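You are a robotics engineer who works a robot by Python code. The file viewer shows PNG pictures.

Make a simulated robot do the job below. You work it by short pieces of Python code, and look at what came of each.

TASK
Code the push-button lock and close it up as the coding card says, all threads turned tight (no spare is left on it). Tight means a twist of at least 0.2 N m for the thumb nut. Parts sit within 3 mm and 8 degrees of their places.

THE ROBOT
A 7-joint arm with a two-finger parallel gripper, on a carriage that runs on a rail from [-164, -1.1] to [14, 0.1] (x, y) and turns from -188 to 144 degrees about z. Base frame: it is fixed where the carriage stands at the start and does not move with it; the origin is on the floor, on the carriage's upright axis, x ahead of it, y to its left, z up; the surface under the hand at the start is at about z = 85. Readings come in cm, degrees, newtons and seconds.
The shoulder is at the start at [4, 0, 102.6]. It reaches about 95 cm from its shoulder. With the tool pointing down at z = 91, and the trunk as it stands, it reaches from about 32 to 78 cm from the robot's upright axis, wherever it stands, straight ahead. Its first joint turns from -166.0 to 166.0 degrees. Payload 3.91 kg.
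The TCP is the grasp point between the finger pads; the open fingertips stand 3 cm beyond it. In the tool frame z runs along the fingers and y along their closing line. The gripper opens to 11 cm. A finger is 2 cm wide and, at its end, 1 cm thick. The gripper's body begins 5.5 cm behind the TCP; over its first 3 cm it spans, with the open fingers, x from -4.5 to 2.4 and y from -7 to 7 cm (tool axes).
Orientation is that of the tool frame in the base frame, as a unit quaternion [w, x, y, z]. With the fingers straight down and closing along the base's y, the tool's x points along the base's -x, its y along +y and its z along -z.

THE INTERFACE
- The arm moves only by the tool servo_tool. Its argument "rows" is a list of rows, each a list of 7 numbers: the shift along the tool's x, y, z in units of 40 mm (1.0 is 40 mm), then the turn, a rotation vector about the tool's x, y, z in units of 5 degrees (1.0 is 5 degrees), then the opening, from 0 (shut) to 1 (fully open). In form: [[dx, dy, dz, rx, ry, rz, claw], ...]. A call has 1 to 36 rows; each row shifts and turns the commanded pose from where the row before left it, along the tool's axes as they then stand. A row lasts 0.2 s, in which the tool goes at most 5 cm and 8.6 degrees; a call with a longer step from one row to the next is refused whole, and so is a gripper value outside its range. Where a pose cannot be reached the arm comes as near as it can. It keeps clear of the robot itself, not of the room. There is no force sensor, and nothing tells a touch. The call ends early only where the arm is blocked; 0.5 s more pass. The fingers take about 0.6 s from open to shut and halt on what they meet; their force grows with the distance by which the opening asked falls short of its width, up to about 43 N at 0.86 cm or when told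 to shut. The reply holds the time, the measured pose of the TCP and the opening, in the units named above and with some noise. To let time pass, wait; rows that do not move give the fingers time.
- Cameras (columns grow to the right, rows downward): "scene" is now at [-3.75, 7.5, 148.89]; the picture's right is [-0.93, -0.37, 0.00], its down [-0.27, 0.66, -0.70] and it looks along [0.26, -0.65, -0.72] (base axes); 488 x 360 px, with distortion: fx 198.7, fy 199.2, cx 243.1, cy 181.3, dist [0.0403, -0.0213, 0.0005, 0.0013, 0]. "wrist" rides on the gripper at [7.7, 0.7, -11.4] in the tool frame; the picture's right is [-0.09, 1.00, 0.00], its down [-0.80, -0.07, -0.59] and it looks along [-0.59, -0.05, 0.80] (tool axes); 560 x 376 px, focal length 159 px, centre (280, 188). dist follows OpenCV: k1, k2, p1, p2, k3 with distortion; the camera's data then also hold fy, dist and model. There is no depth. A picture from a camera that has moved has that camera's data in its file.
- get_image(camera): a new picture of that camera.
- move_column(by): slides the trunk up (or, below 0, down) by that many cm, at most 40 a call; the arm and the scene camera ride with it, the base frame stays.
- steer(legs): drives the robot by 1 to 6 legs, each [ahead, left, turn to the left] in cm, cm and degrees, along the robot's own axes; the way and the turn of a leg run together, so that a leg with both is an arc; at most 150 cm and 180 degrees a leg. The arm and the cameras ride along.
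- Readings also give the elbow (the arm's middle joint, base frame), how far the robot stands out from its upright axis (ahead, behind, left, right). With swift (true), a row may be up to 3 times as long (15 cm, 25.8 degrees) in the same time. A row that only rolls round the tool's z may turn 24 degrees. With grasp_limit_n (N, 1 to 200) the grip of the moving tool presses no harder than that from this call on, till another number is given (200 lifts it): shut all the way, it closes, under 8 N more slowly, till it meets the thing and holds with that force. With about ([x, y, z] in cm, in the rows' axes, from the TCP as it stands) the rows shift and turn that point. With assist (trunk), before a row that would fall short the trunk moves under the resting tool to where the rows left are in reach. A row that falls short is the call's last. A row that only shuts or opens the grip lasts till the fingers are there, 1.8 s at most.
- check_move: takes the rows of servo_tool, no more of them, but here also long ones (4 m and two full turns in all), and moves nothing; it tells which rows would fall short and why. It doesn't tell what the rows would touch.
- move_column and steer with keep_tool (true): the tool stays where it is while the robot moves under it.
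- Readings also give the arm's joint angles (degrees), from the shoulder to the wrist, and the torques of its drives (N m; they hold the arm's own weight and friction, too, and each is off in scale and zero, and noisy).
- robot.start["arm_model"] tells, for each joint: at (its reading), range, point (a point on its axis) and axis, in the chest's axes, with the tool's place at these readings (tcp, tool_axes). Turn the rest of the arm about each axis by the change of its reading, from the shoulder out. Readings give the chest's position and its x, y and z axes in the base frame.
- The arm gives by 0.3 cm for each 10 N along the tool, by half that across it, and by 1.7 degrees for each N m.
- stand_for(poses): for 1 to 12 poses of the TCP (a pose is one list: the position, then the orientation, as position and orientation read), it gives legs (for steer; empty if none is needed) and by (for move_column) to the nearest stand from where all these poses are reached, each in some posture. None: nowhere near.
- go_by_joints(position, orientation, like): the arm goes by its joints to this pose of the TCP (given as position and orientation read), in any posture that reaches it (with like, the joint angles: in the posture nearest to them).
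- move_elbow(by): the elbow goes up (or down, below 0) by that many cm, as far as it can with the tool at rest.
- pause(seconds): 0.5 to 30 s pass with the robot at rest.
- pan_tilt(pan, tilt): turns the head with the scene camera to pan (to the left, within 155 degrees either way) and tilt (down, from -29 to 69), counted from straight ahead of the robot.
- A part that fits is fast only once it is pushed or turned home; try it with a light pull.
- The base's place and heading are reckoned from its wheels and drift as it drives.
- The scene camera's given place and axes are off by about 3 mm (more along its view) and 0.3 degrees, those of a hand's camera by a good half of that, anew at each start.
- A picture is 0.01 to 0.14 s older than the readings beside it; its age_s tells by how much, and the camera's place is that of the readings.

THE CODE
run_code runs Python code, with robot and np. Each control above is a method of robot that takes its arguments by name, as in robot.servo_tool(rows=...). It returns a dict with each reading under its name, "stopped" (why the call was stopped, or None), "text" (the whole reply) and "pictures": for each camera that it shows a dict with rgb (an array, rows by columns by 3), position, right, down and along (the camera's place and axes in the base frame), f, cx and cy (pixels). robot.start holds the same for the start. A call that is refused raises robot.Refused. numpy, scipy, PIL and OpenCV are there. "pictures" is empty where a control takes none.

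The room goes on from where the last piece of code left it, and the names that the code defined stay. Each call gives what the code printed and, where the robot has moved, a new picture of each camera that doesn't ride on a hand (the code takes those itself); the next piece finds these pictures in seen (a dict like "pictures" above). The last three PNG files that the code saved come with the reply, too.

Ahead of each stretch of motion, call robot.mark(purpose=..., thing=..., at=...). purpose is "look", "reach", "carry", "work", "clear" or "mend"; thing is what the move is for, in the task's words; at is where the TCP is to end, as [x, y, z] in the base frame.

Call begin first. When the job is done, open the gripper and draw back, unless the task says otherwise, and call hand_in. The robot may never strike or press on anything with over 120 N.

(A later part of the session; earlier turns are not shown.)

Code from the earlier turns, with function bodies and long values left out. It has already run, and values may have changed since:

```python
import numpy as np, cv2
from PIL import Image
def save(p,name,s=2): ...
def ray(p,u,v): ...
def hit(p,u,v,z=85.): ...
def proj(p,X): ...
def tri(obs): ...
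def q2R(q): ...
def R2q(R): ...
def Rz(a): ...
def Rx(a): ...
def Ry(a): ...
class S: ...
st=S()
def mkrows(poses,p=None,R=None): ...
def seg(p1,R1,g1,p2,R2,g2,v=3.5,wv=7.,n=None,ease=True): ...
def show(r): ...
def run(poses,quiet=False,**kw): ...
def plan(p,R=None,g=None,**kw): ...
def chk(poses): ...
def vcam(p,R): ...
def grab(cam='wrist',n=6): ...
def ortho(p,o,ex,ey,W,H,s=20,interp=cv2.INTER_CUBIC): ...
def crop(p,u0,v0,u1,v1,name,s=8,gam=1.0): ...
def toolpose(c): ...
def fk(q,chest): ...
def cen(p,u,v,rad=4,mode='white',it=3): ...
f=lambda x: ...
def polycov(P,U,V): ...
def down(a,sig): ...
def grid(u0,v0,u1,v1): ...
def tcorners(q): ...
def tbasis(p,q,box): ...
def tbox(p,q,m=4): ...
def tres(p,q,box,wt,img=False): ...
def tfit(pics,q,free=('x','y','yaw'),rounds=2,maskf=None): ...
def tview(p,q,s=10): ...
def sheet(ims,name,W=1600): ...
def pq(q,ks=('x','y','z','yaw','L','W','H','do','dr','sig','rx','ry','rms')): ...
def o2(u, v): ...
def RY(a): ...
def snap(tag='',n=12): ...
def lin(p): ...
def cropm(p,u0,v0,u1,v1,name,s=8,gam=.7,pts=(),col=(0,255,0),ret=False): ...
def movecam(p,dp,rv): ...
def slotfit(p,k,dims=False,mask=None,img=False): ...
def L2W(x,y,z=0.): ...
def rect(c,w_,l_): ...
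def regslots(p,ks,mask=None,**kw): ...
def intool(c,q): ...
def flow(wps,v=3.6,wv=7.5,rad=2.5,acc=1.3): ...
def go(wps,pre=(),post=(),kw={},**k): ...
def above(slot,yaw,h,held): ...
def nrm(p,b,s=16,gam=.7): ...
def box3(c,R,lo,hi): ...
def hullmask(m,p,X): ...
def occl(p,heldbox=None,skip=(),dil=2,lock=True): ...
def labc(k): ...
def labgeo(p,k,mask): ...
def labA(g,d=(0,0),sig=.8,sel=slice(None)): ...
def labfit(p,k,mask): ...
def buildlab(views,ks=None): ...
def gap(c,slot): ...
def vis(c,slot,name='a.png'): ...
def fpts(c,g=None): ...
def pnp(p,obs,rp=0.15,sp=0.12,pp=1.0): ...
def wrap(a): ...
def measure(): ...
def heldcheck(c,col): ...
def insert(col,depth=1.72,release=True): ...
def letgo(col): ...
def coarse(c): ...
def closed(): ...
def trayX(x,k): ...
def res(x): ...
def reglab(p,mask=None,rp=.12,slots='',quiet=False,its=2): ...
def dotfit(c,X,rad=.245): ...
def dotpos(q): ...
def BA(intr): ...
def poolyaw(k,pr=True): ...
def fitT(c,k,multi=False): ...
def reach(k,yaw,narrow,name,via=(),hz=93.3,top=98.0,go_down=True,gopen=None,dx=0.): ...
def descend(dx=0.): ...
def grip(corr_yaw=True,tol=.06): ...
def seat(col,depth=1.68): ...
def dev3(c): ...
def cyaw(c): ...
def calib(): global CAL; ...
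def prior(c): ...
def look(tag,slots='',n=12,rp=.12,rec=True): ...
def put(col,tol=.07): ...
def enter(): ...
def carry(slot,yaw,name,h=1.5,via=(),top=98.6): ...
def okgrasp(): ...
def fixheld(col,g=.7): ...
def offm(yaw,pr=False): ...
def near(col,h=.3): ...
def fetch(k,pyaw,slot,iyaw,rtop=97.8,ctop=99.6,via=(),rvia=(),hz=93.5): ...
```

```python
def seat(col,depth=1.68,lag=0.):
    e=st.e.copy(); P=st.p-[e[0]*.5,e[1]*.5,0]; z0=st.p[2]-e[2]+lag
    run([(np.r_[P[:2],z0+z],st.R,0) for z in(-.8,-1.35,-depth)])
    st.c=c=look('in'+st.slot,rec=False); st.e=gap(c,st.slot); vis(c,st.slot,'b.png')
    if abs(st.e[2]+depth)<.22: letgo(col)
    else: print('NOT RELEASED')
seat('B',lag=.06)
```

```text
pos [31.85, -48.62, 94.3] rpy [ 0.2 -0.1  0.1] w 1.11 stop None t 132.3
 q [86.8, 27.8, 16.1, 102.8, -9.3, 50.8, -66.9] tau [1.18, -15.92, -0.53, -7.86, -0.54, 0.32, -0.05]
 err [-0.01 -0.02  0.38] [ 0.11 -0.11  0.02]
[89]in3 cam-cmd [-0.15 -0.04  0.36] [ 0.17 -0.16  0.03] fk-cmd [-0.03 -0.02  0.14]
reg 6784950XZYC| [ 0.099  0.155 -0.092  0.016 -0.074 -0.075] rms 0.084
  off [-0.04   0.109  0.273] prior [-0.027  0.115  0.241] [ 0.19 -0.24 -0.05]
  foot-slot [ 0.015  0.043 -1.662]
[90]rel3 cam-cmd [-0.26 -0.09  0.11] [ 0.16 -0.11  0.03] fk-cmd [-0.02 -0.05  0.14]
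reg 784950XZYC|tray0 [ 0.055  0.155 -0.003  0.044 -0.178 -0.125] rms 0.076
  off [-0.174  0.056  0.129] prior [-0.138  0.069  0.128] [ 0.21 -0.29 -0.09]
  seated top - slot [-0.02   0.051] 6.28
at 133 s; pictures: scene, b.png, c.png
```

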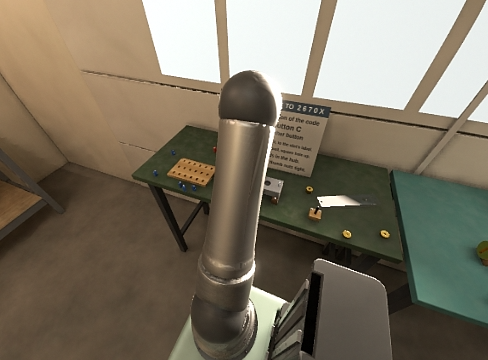

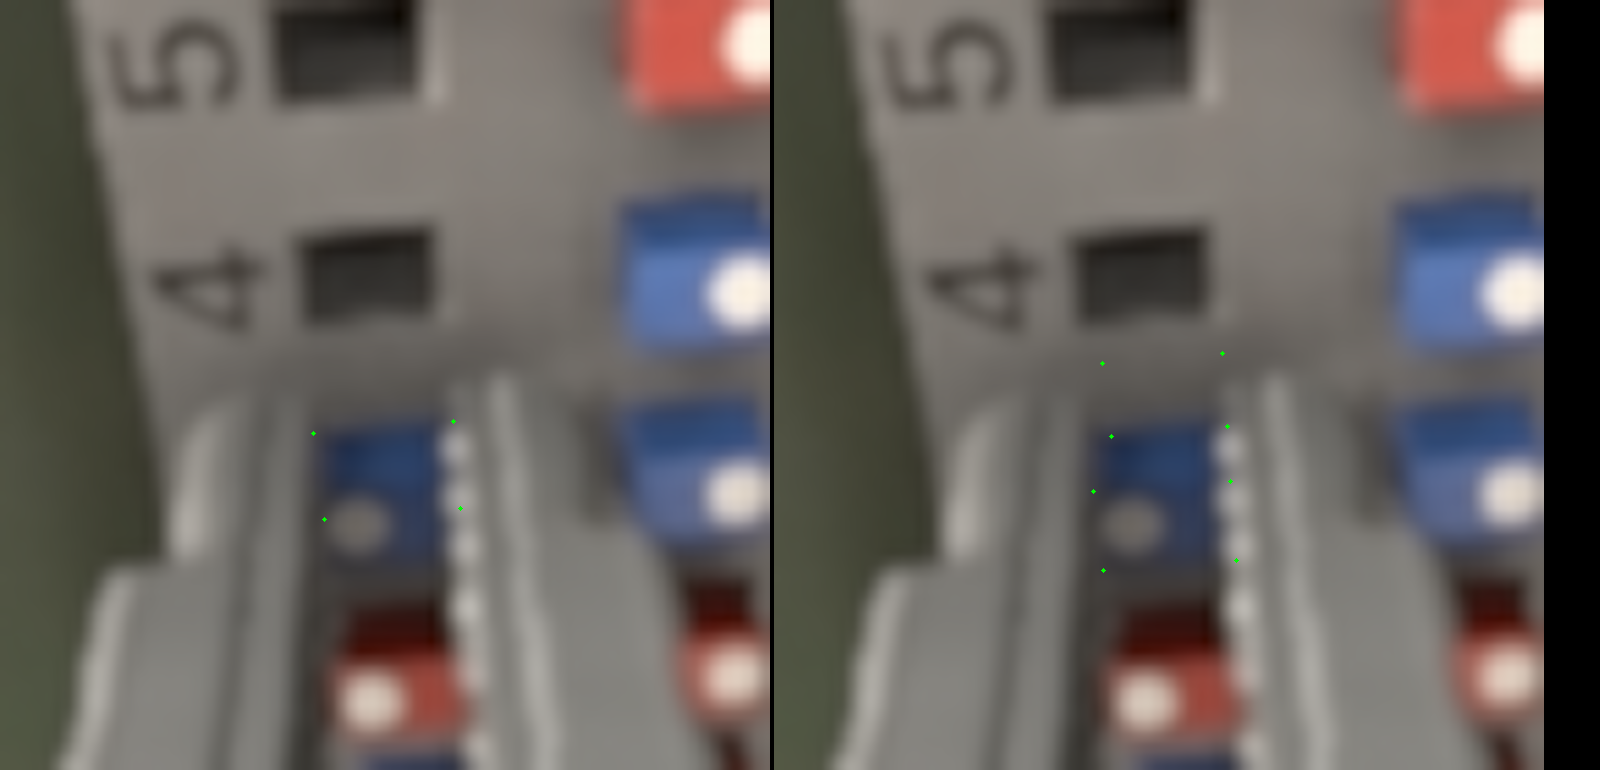

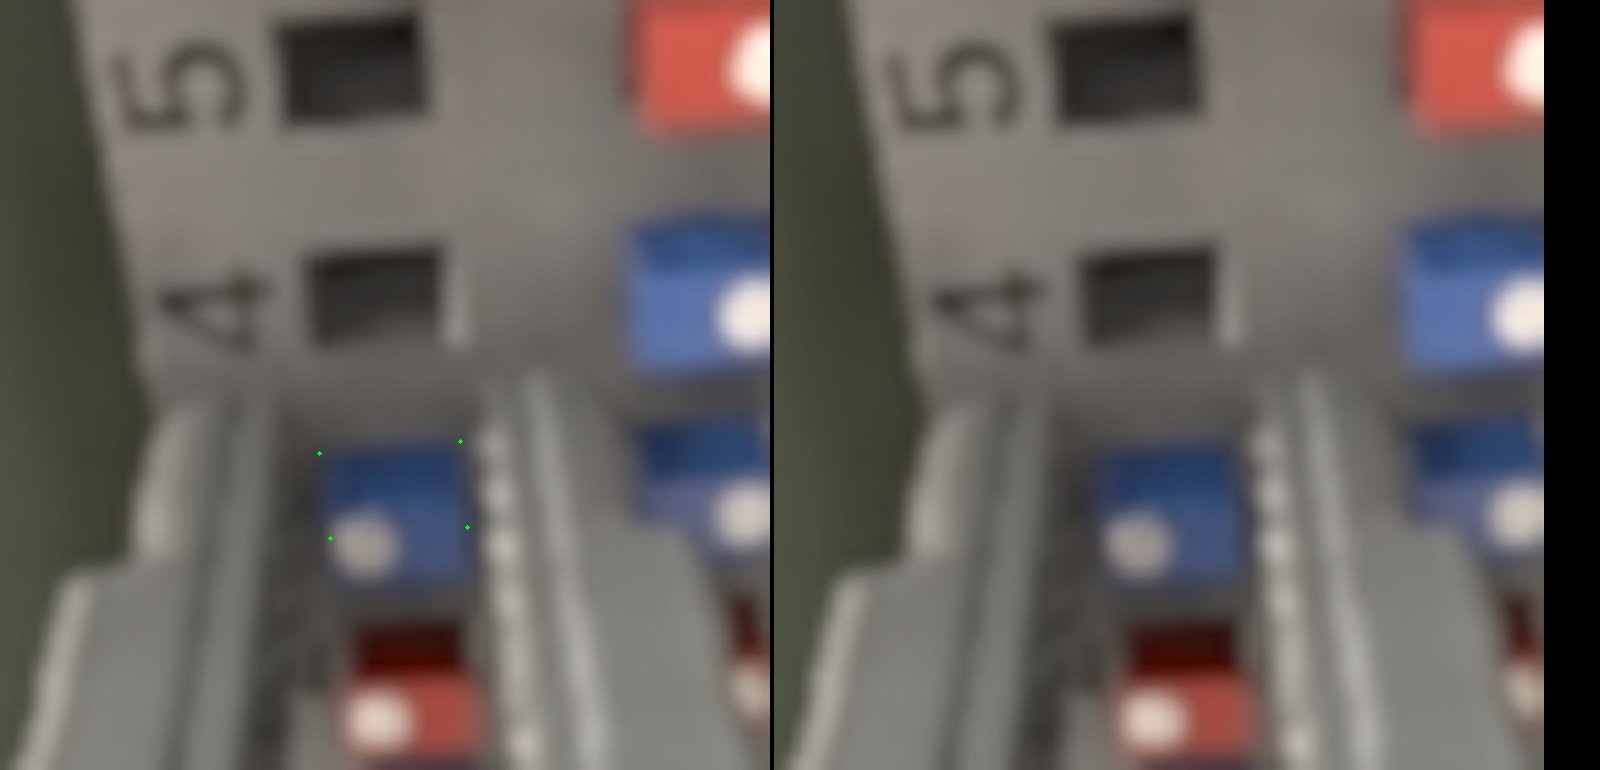

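```python
def enter():
    e=st.e.copy(); P=st.p-[e[0]*.6,e[1]*.6,0]; z0=st.p[2]-e[2]
    run([(np.r_[P[:2],z0+z],st.R,0) for z in(min(e[2]-.05,.18),.03,-.18,-.45)])
    st.c=c=look('enter'+st.slot,rec=False); st.e=gap(c,st.slot); vis(c,st.slot,'b.png')
    return st.e[2]<-.2
fetch('B8',3.5,'4',0,rtop=98.3,ctop=99.8)
```

```text
pos [56.45, -36.58, 93.52] rpy [3.3 0.1 0.1] w 2.36 stop None t 135.8
 q [60.0, 32.3, 22.2, 97.6, -14.6, 53.1, -35.5] tau [-0.19, -17.76, 1.34, -8.54, -0.06, 0.1, -0.1]
 err [ 0.1  -0.03  0.02] [ 0.11  0.12 -0.18]
[91]hoverB8 cam-cmd [ 0.07 -0.08 -0.08] [ 0.04  0.2  -0.22] fk-cmd [0.21 0.04 0.03]
reg |tray15 [ 0.038  0.265  0.164 -0.021 -0.202 -0.059] rms 0.085
  off [0.148 0.176 0.114] prior [0.135 0.15  0.033] [ 0.02 -0.   -0.28]
  B8 x=56.33 y=-36.44 yaw=-86.17 rms=2.46 raw yaw -84.3
pos [56.56, -36.72, 90.11] rpy [3.9 0.1 0.1] w 2.36 stop None t 137.1
 q [59.2, 35.3, 21.0, 98.7, -15.9, 49.1, -35.1] tau [-0.26, -18.49, 1.33, -8.56, -0.11, 0.1, -0.04]
 err [ 0.09 -0.16  0.11] [ 0.11  0.12 -0.07]
[92]graspB8 cam-cmd [-0.04 -0.14  0.15] [ 0.04  0.26 -0.18] fk-cmd [ 0.1  -0.12  0.12]
reg |tray14 [ 0.069  0.206  0.039  0.09  -0.276 -0.019] rms 0.072
  off [0.085 0.083 0.224] prior [0.082 0.02  0.113] [ 0.13 -0.02 -0.2 ]
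  B8 x=56.35 y=-36.44 yaw=-85.51 rms=1.27 raw yaw -84.0
  in tool [0.204 0.049 2.351] yaw err 0.71
pos [56.55, -36.72, 90.12] rpy [ 4.2  0.1 -0. ] w 1.12 stop None t 138.3
 q [59.2, 35.3, 21.0, 98.7, -16.0, 49.1, -35.4] tau [-0.44, -18.19, 1.2, -8.41, -0.07, 0.15, 0.0]
 err [ 0.08 -0.16  0.12] [-0.    0.11  0.27]
[93]closed cam-cmd [ 0.04 -0.11  0.24] [0.01 0.19 0.29] fk-cmd [ 0.08 -0.14  0.12]
reg |tray14 [-0.013  0.177 -0.102  0.04  -0.219 -0.135] rms 0.089
  off [0.066 0.056 0.164] prior [0.071 0.009 0.118] [ 0.05 -0.03  0.16]
  held z 2.291 was 2.351
pos [30.06, -48.76, 97.48] rpy [-0.2 -0.   0.2] w 1.12 stop None t 141.7
 q [88.3, 24.6, 15.7, 101.4, -7.9, 55.4, -69.3] tau [-0.7, -16.66, 0.62, -8.83, -0.14, 0.17, -0.03]
 err [ 0.04 -0.17  0.24] [ 0.23 -0.    0.13]
[94]hover4 cam-cmd [ 0.08 -0.05  0.29] [ 0.34  0.17 -0.02] fk-cmd [ 0.16 -0.1   0.29]
reg 784950XZYC| [-0.042  0.047  0.016  0.079 -0.105  0.007] rms 0.073
  off [0.061 0.015 0.318] prior [0.082 0.011 0.246] [ 0.42  0.06 -0.01]
  foot-slot [ 0.063 -0.002  1.642]
  held px: du -0.12 width 11.88 (model 11.33) dv 0.45 [ -1.  -1.   2.  13.  43.  86. 119. 140. 155. 166.]
  held [0.159 0.039 2.321]
at 142 s; pictures: scene, a.png, b.png, c.png
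```

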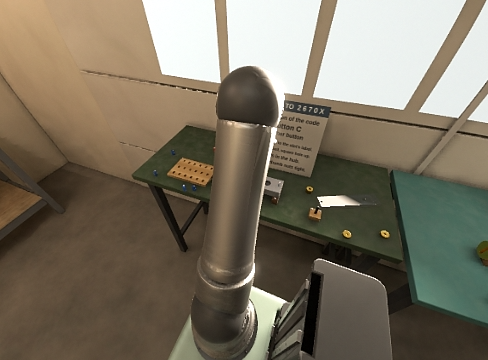

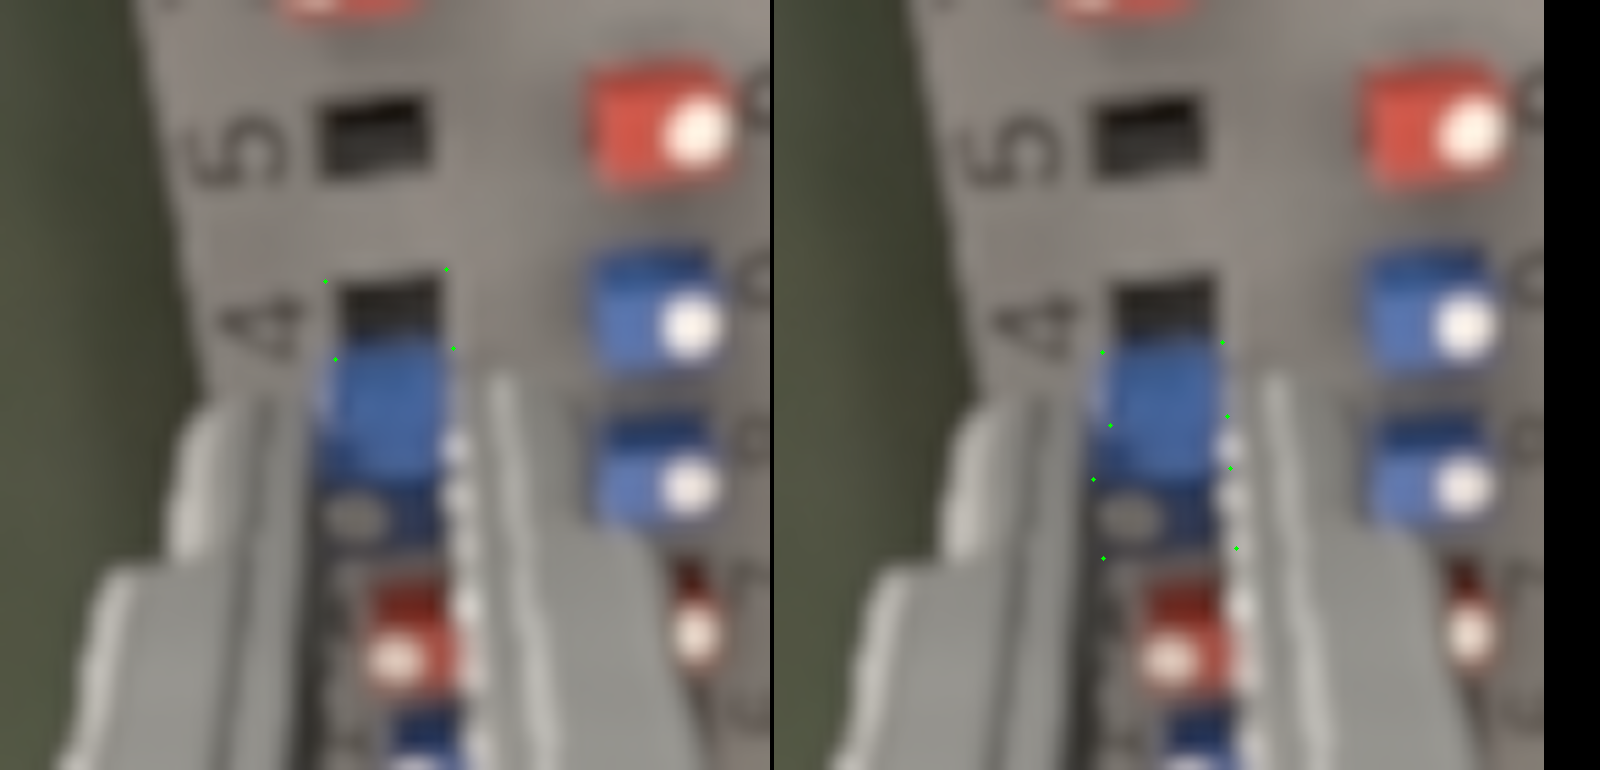

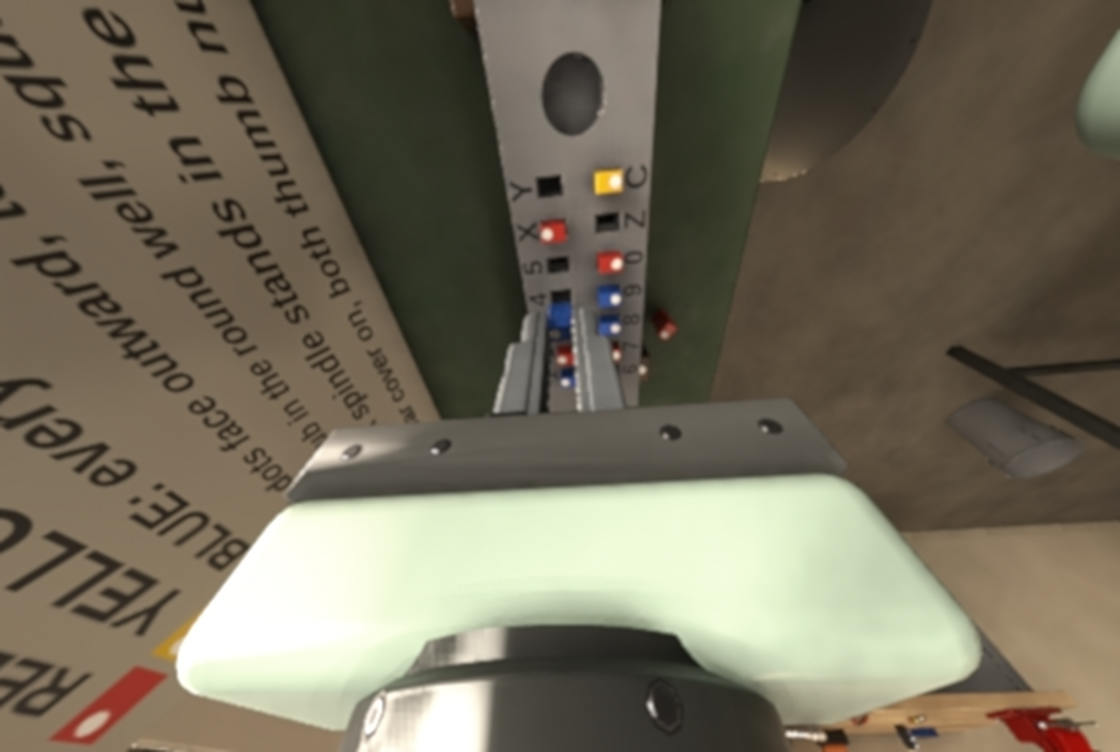

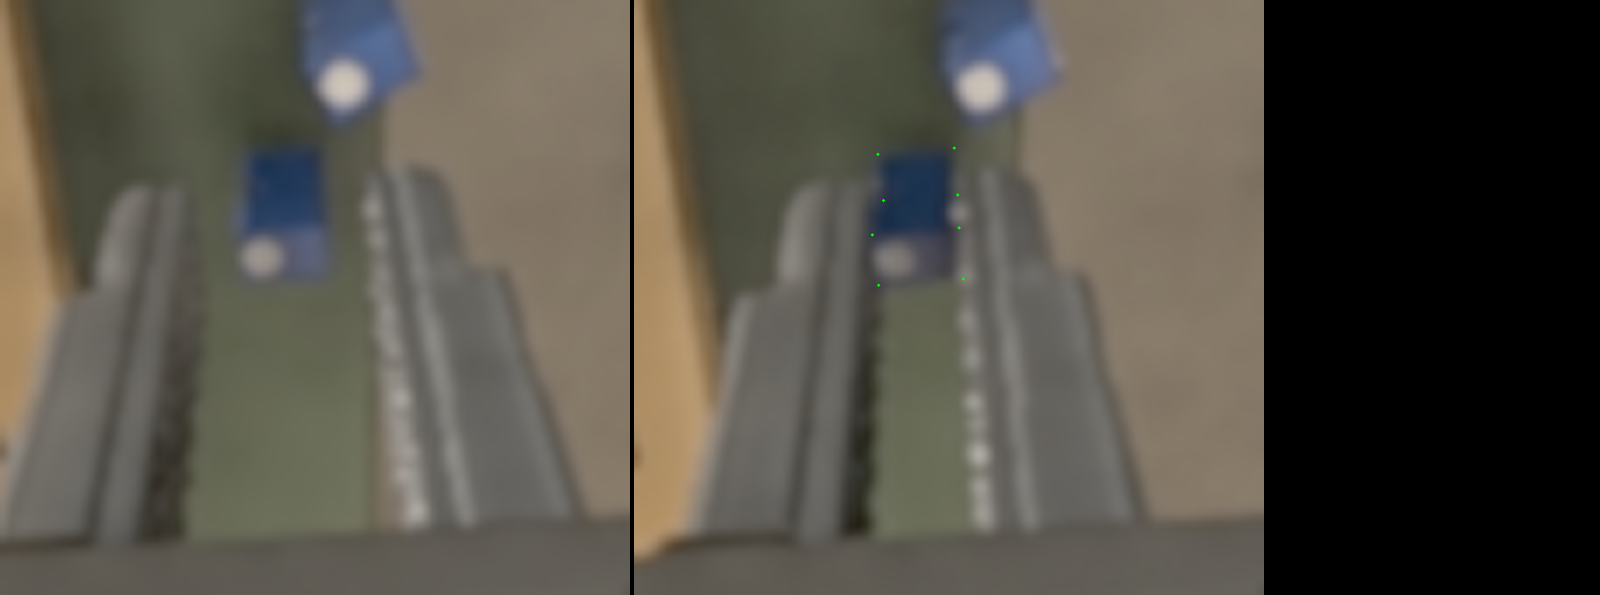

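```python
st.held[0]+=.04; put('B')
```

```text
foot-slot [ 0.067 -0.003  1.642]
pos [29.9, -48.76, 96.23] rpy [-0.2 -0.1 -0.1] w 1.12 stop None t 142.8
 q [88.3, 25.4, 15.4, 102.7, -8.2, 52.9, -69.2] tau [-0.19, -15.96, 0.15, -8.82, -0.17, 0.09, -0.03]
 err [-0.08 -0.15  0.24] [-0.11 -0.11  0.13]
[95]near4 cam-cmd [-0.28 -0.08  0.14] [-0.06  0.07  0.1 ] fk-cmd [ 0.03 -0.07  0.13]
reg 78950XZYC| [ 0.224  0.137  0.036  0.053 -0.083 -0.182] rms 0.062
  off [-0.046  0.044  0.183] prior [-0.03   0.03   0.172] [-0.01 -0.01 -0.08]
  foot-slot [-0.076 -0.023  0.256]
  held px: du -0.06 width 11.72 (model 11.33) dv 0.25 [-13. -11.  -4.  10.  28.  54.  79.  92.  98. 105.]
[96]near4 cam-cmd [-0.03 -0.03  0.13] [-0.04  0.04  0.07] fk-cmd [ 0.06 -0.    0.19]
reg 78950XZYC| [-0.024  0.125  0.042  0.025 -0.036 -0.174] rms 0.079
  off [-0.052  0.073  0.174] prior [-0.03   0.084  0.188] [-0.02  0.   -0.1 ]
  foot-slot [-0.038  0.019  0.211]
pos [30.02, -48.64, 95.56] rpy [-0.2 -0.2 -0.1] w 1.12 stop None t 144.4
 q [88.0, 25.8, 15.2, 103.1, -8.3, 52.0, -68.9] tau [-0.61, -16.03, -0.06, -8.73, -0.13, 0.18, -0.05]
 err [-0.03 -0.04  0.26] [-0.12 -0.23  0.13]
[97]enter4 cam-cmd [-0.05 -0.13  0.21] [-0.15 -0.02  0.14] fk-cmd [ 0.09 -0.04  0.25]
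reg 8950XZYC| [ 0.009  0.222  0.067  0.077 -0.06  -0.171] rms 0.055
  off [-0.035  0.08   0.281] prior [0.019 0.096 0.241] [-0.07 -0.08 -0.03]
  foot-slot [ 0.009  0.01  -0.343]
pos [29.91, -48.6, 94.26] rpy [-0.2 -0.2 -0.3] w 1.12 stop None t 145.3
 q [87.9, 26.7, 15.0, 104.1, -8.6, 49.9, -68.8] tau [-0.36, -15.44, -0.54, -6.98, -0.3, 0.72, -0.01]
 err [-0.13  0.01  0.3 ] [-0.34 -0.23  0.13]
[98]in4 cam-cmd [-0.15 -0.02  0.2 ] [-0.25 -0.09  0.1 ] fk-cmd [0.07 0.03 0.28]
reg 78950XZYC| [ 0.077  0.166  0.061  0.044 -0.109 -0.094] rms 0.069
  off [-0.048  0.147  0.28 ] prior [-0.036  0.147  0.269] [-0.21 -0.2   0.01]
  foot-slot [ 0.002  0.06  -1.682]
[99]rel4 cam-cmd [-0.29  0.06  0.31] [0.18 0.04 0.09] fk-cmd [-0.06  0.1   0.2 ]
reg 8950XZYC|tray0 [ 0.078  0.145 -0.127  0.048 -0.063 -0.056] rms 0.071
  off [-0.202  0.206  0.193] prior [-0.137  0.174  0.203] [ 0.23 -0.02  0.04]
  seated top - slot [-0.025  0.056] 2.26
at 146 s; pictures: scene, a.png, b.png, c.png
```

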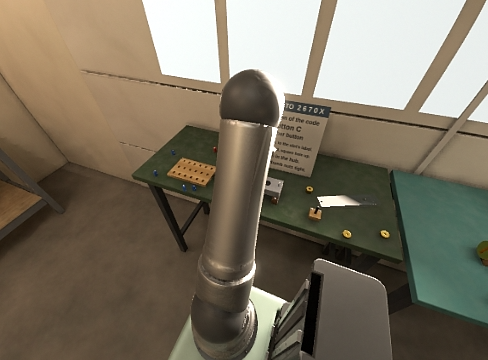

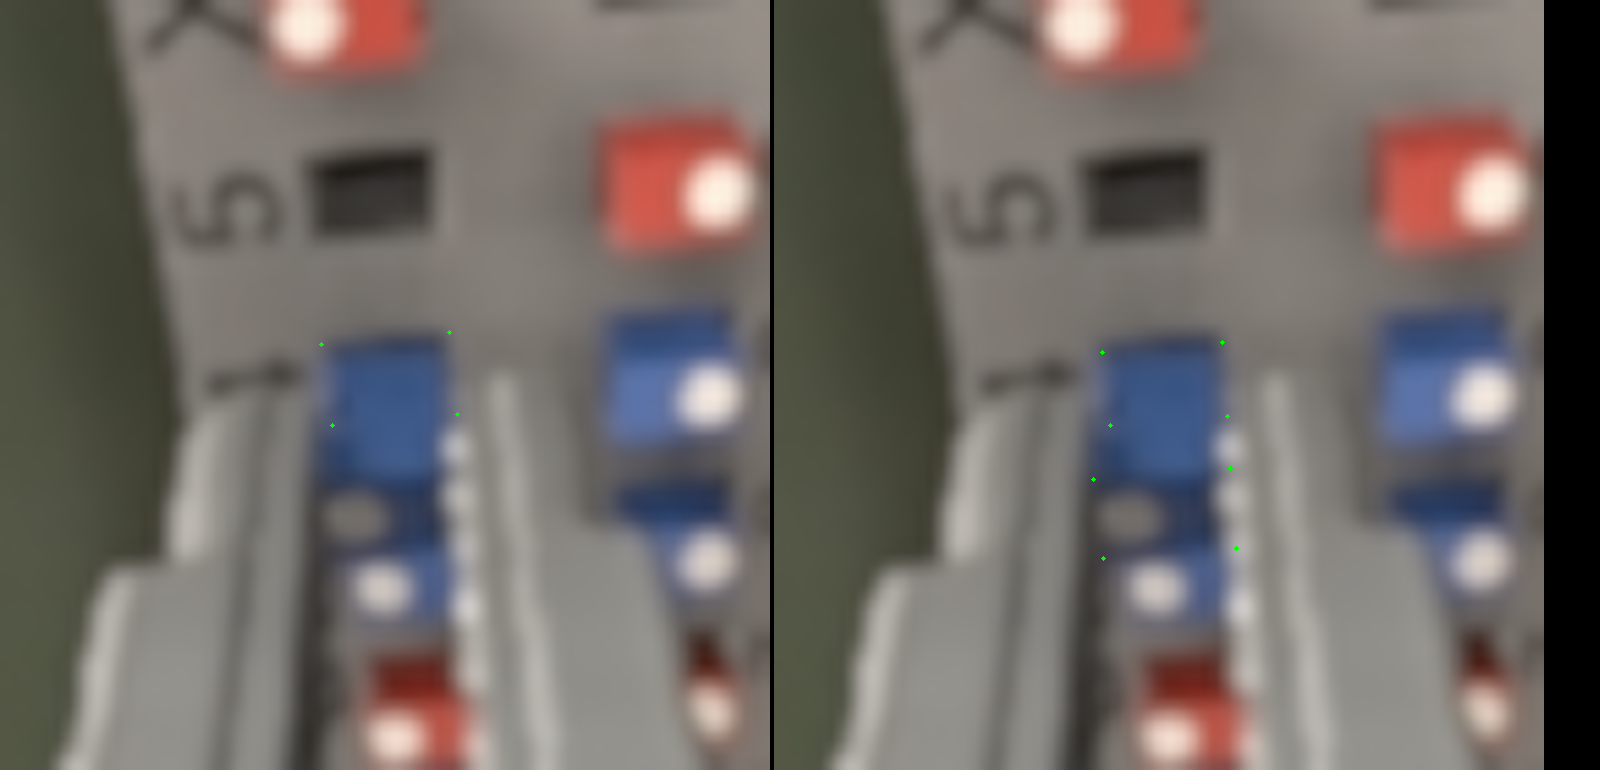

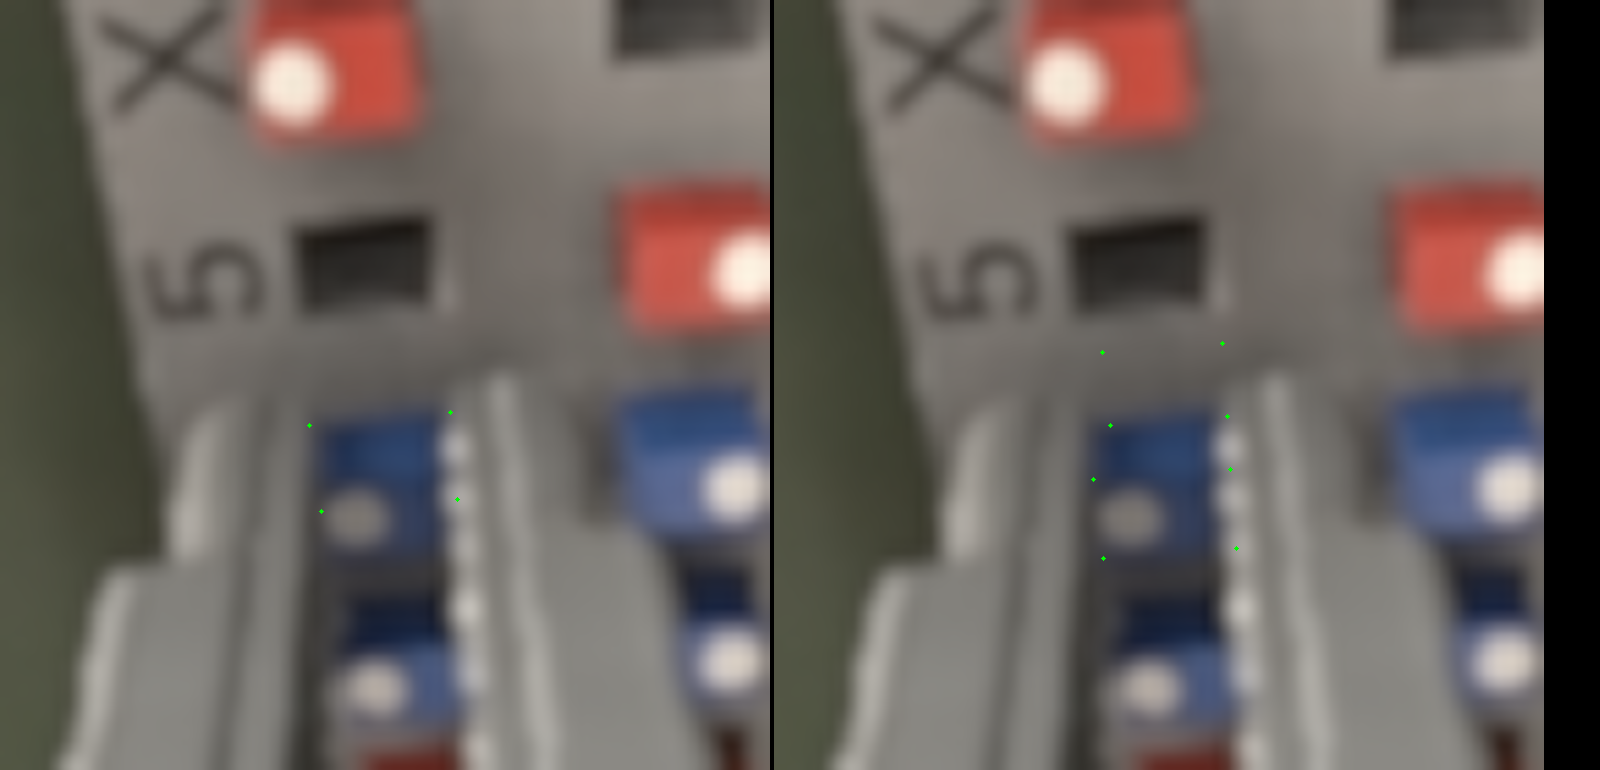

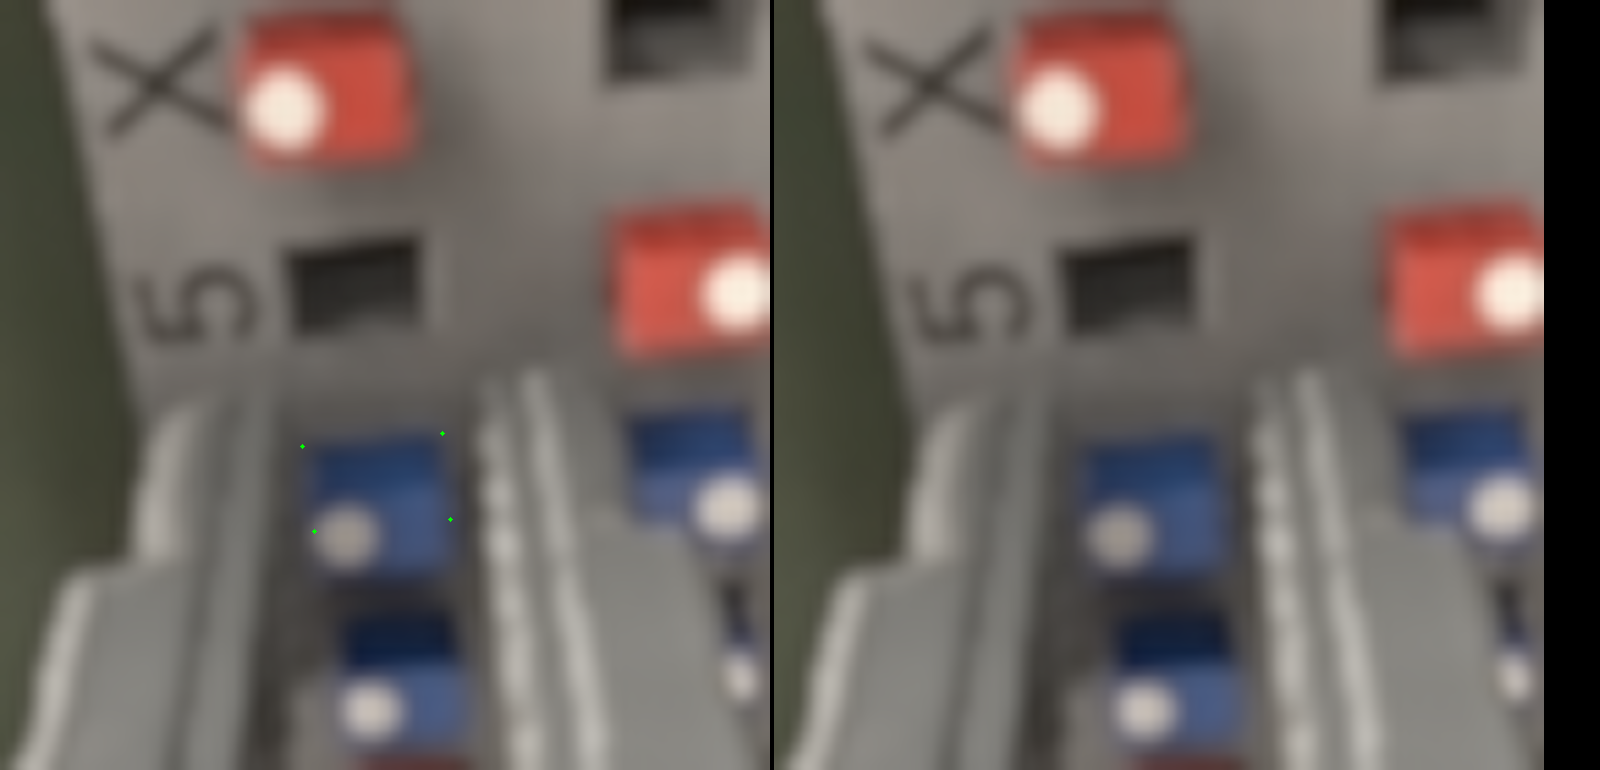

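```python
def fixheld(col,g=.6):
    du,dv=heldcheck(st.c,col); st.held[0]-=g*np.clip(dv-.4,-1,1)/8.7; st.held[1]+=.45*np.clip(du,-1,1)/9.5; print('  held',st.held)
fetch('B7',28.4,'5',0,rtop=98.3,ctop=99.8)
```

```text
pos [53.67, -35.31, 93.94] rpy [28.5  0.   0.1] w 2.31 stop None t 149.1
 q [65.6, 29.2, 27.1, 103.7, -16.5, 51.2, -59.4] tau [-0.3, -16.25, 1.48, -9.14, -0.13, 0.2, 0.04]
 err [-0.1   0.17  0.44] [0.11 0.03 0.07]
[100]hoverB7 cam-cmd [0.03 0.09 0.24] [0.04 0.19 0.05] fk-cmd [0.05 0.31 0.26]
reg |tray18 [-0.034  0.451  0.121  0.206 -0.27  -0.096] rms 0.071
  off [0.051 0.569 0.404] prior [-0.013  0.447  0.323] [ 0.25 -0.08 -0.04]
  B7 x=53.74 y=-35.38 yaw=-61.64 rms=3.02 raw yaw -62.0
pos [53.83, -35.71, 90.1] rpy [28.5  0.  -0. ] w 2.31 stop None t 150.4
 q [64.2, 33.0, 25.2, 104.4, -18.5, 46.8, -58.2] tau [-0.24, -16.91, 1.93, -8.35, -0.18, 0.1, 0.0]
 err [-0.07 -0.07  0.25] [0.   0.   0.11]
[101]graspB7 cam-cmd [-0.01  0.    0.16] [-0.07  0.06  0.08] fk-cmd [0.08 0.04 0.11]
reg |tray16 [ 0.082  0.243  0.001  0.162 -0.179 -0.159] rms 0.063
  off [0.112 0.259 0.188] prior [0.015 0.219 0.17 ] [ 0.09 -0.12 -0.07]
  B7 x=53.75 y=-35.39 yaw=-61.16 rms=3.53 raw yaw -60.0
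  in tool [0.233 0.12  2.171] yaw err 0.54
[102]graspB7 cam-cmd [-0.    0.01  0.17] [0.03 0.11 0.01] fk-cmd [0.15 0.04 0.16]
reg |tray16 [ 0.048  0.28  -0.016  0.08  -0.235 -0.121] rms 0.085
  off [0.099 0.292 0.184] prior [0.098 0.183 0.17 ] [ 0.11 -0.12 -0.11]
  B7 x=53.75 y=-35.37 yaw=-60.69 rms=3.24 raw yaw -59.6
  in tool [0.232 0.009 2.254] yaw err 1.04
pos [53.9, -35.72, 90.14] rpy [28.5  0.   0.1] w 1.13 stop None t 152.1
 q [64.2, 32.8, 25.3, 104.5, -18.5, 46.8, -58.2] tau [-0.43, -16.93, 1.62, -8.4, -0.1, 0.15, -0.06]
 err [ 0.04 -0.15  0.2 ] [0.11 0.03 0.11]
[103]closed cam-cmd [-0.01  0.01  0.17] [0.04 0.12 0.01] fk-cmd [0.15 0.04 0.16]
reg |tray16 [ 0.061  0.276 -0.02   0.078 -0.202 -0.118] rms 0.064
  off [0.095 0.289 0.176] prior [0.098 0.183 0.17 ] [ 0.12 -0.08 -0.11]
  held z 2.247 was 2.254
pos [28.12, -48.81, 97.28] rpy [-0.5 -0.   0.1] w 1.12 stop None t 155.5
 q [90.0, 24.2, 14.9, 102.6, -7.4, 54.3, -71.6] tau [-0.82, -16.52, 0.72, -8.59, -0.16, 0.19, -0.01]
 err [ 0.02 -0.19  0.12] [ 0.11 -0.    0.23]
[104]hover5 cam-cmd [ 0.04 -0.11  0.03] [0.19 0.09 0.22] fk-cmd [ 0.11 -0.12  0.01]
reg 890XZYC| [-0.108  0.09   0.039  0.07  -0.064 -0.095] rms 0.078
  off [-0.054 -0.015  0.075] prior [ 0.047 -0.011  0.067] [0.26 0.03 0.13]
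  foot-slot [-0.093 -0.084  1.381]
  held px: du 0.13 width 11.56 (model 11.38) dv 0.32 [ -7.  -1.   2.  14.  48. 102. 138. 152. 162. 169.]
  held [0.238 0.018 2.25 ]
at 155 s; pictures: scene, a.png, b.png, c.png
```

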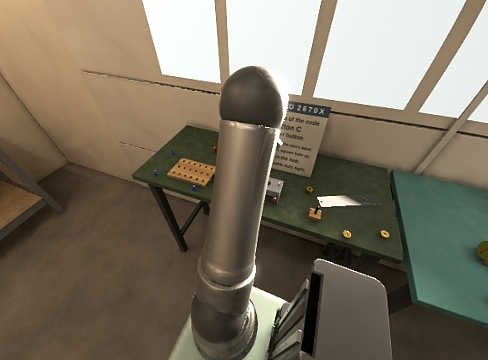

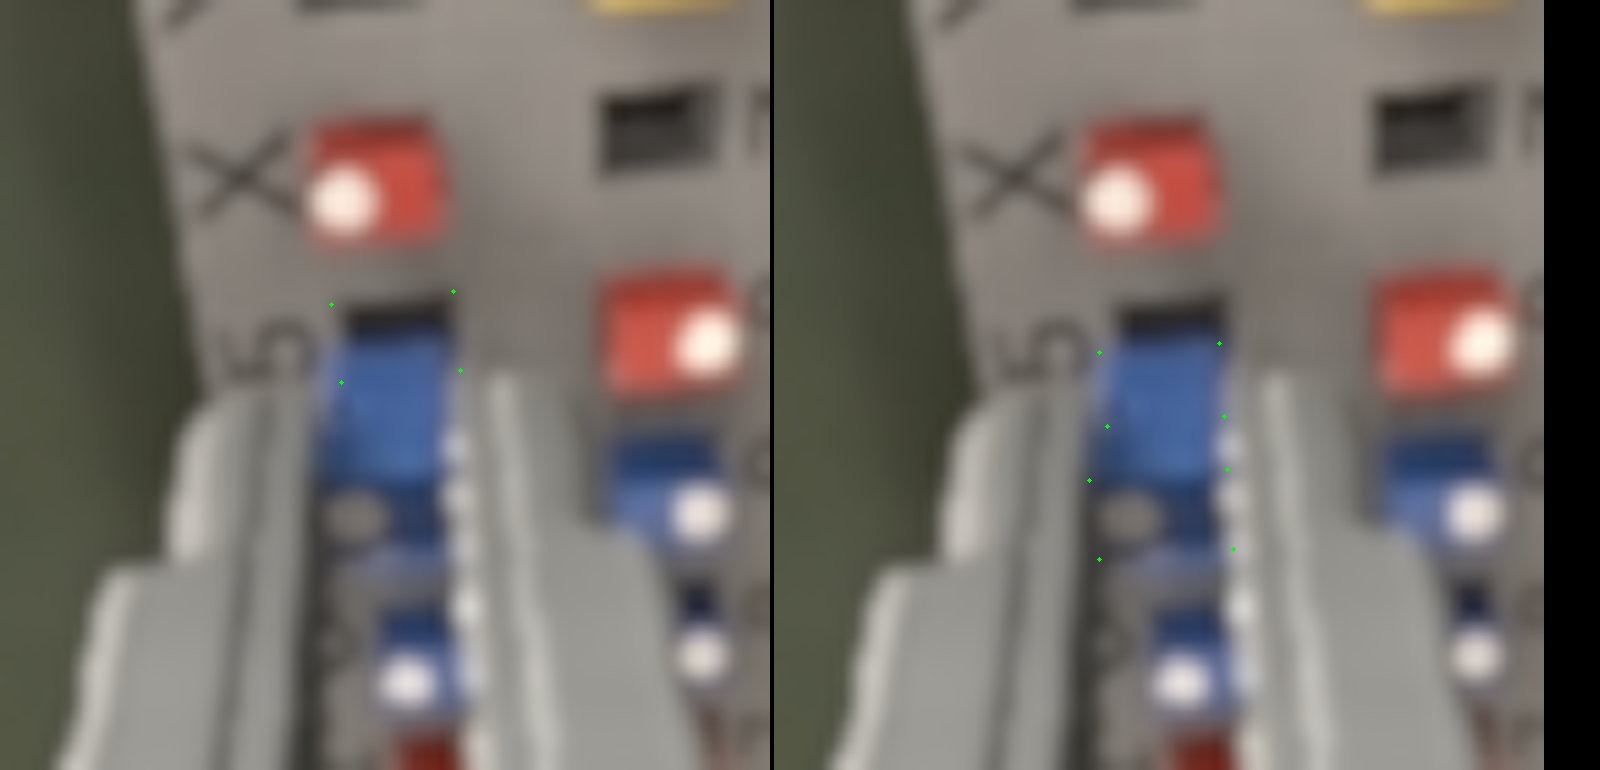

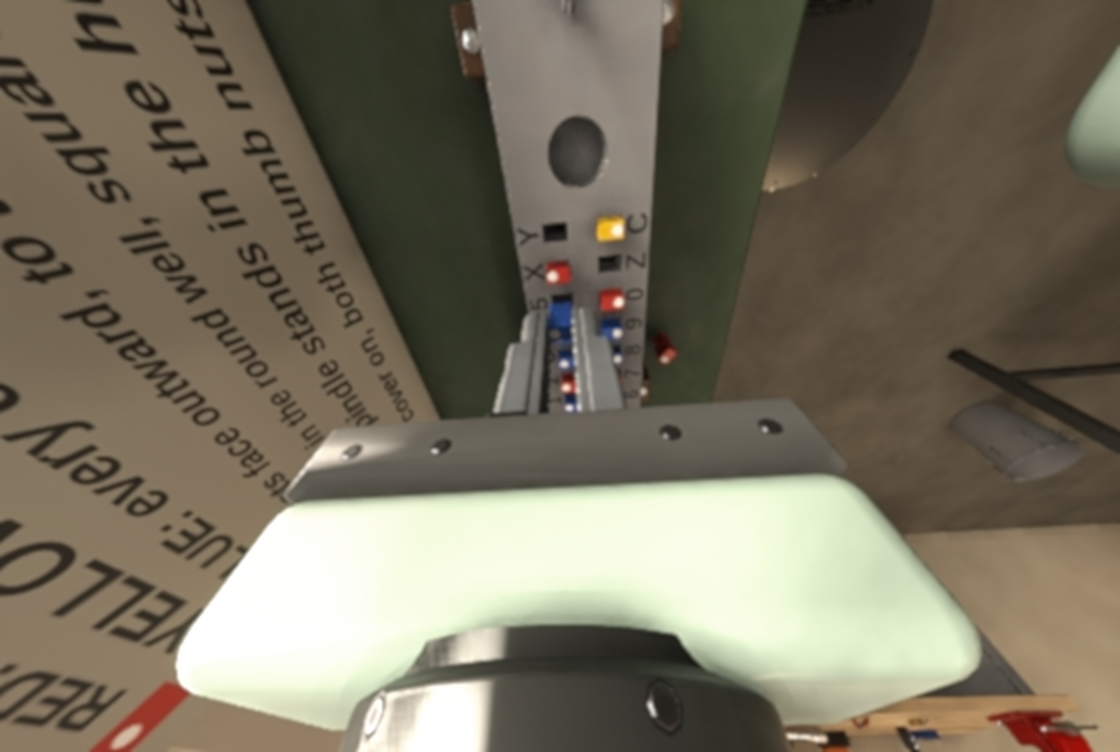

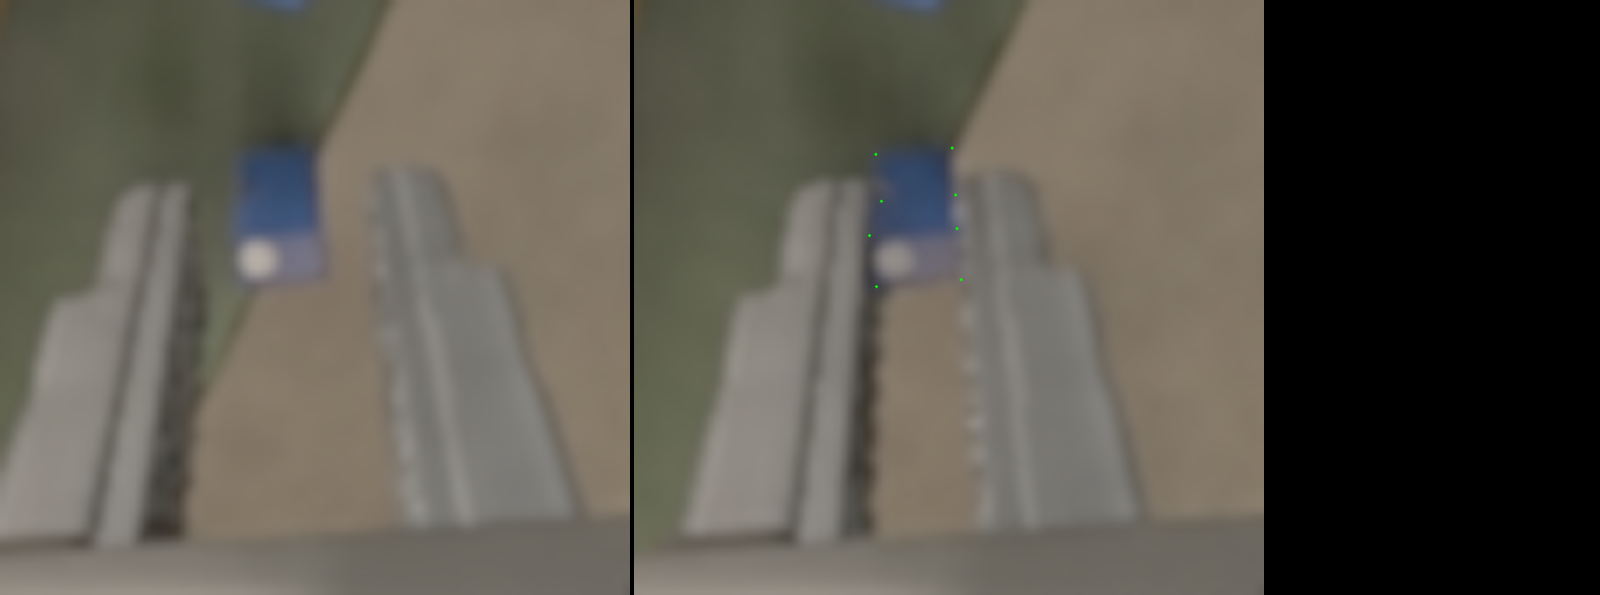

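```python
put('B')
```

```text
foot-slot [-0.099 -0.078  1.382]
pos [28.19, -48.51, 96.3] rpy [-0.5 -0.   0.1] w 1.12 stop None t 156.4
 q [89.6, 24.8, 14.7, 103.4, -7.7, 52.9, -71.2] tau [-0.48, -15.93, 0.25, -8.66, -0.16, 0.16, -0.08]
 err [0.02 0.07 0.25] [ 0.11 -0.    0.23]
[105]near5 cam-cmd [ 0.05 -0.1   0.22] [0.14 0.1  0.26] fk-cmd [ 0.21 -0.02  0.15]
reg 890XZYC| [ 0.04   0.203  0.04   0.081 -0.069 -0.116] rms 0.066
  off [0.107 0.103 0.271] prior [0.095 0.151 0.19 ] [0.23 0.03 0.14]
  foot-slot [0.127 0.076 0.473]
  held px: du 0.51 width 11.23 (model 11.38) dv 0.24 [ -7.  -2.   1.   8.  30.  58.  75.  86. 100. 112.]
[106]near5 cam-cmd [-0.05  0.    0.24] [0.2  0.06 0.22] fk-cmd [0.12 0.02 0.04]
reg 90XZYC| [ 0.114  0.134 -0.08   0.055 -0.028 -0.143] rms 0.064
  off [0.067 0.126 0.163] prior [0.06  0.116 0.143] [0.25 0.03 0.07]
  foot-slot [0.011 0.055 0.112]
pos [28.21, -48.82, 95.53] rpy [-0.5 -0.1  0.1] w 1.12 stop None t 158.0
 q [89.7, 25.5, 14.5, 103.8, -7.8, 51.8, -71.3] tau [-0.48, -15.98, -0.26, -8.45, -0.34, 0.18, -0.02]
 err [ 0.12 -0.16  0.29] [ 0.11 -0.12  0.23]
[107]enter5 cam-cmd [ 0.01 -0.07  0.26] [ 0.1  -0.02  0.23] fk-cmd [ 0.1  -0.02  0.14]
reg 890XZYC| [ 0.019  0.158 -0.01   0.107 -0.07  -0.085] rms 0.083
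  off [0.044 0.095 0.263] prior [0.091 0.048 0.206] [ 0.21 -0.09  0.15]
  foot-slot [-0.009 -0.013 -0.351]
pos [28.08, -48.78, 94.23] rpy [-0.5 -0.   0.1] w 1.12 stop None t 159.1
 q [89.4, 26.5, 14.2, 104.5, -8.1, 50.1, -71.1] tau [1.41, -15.62, -0.69, -8.87, -0.39, 0.31, -0.08]
 err [-0.01 -0.13  0.32] [ 0.11 -0.    0.23]
[108]in5 cam-cmd [-0.06  0.03  0.25] [0.15 0.01 0.19] fk-cmd [0.14 0.   0.23]
reg 890XZYC| [ 0.085  0.095  0.049  0.072 -0.06  -0.032] rms 0.058
  off [0.038 0.139 0.305] prior [0.049 0.072 0.258] [ 0.22 -0.05  0.16]
  foot-slot [-0.013  0.038 -1.637]
[109]rel5 cam-cmd [-0.08  0.02  0.24] [ 0.17 -0.02  0.17] fk-cmd [ 0.15 -0.05  0.2 ]
reg 90XZYC|tray0 [ 0.073  0.055  0.007  0.044 -0.047 -0.059] rms 0.041
  off [-0.002  0.071  0.256] prior [0.04  0.042 0.242] [ 0.21 -0.07  0.11]
  seated top - slot [-0.03   0.001] 3.03
at 160 s; pictures: scene, a.png, b.png, c.png
```

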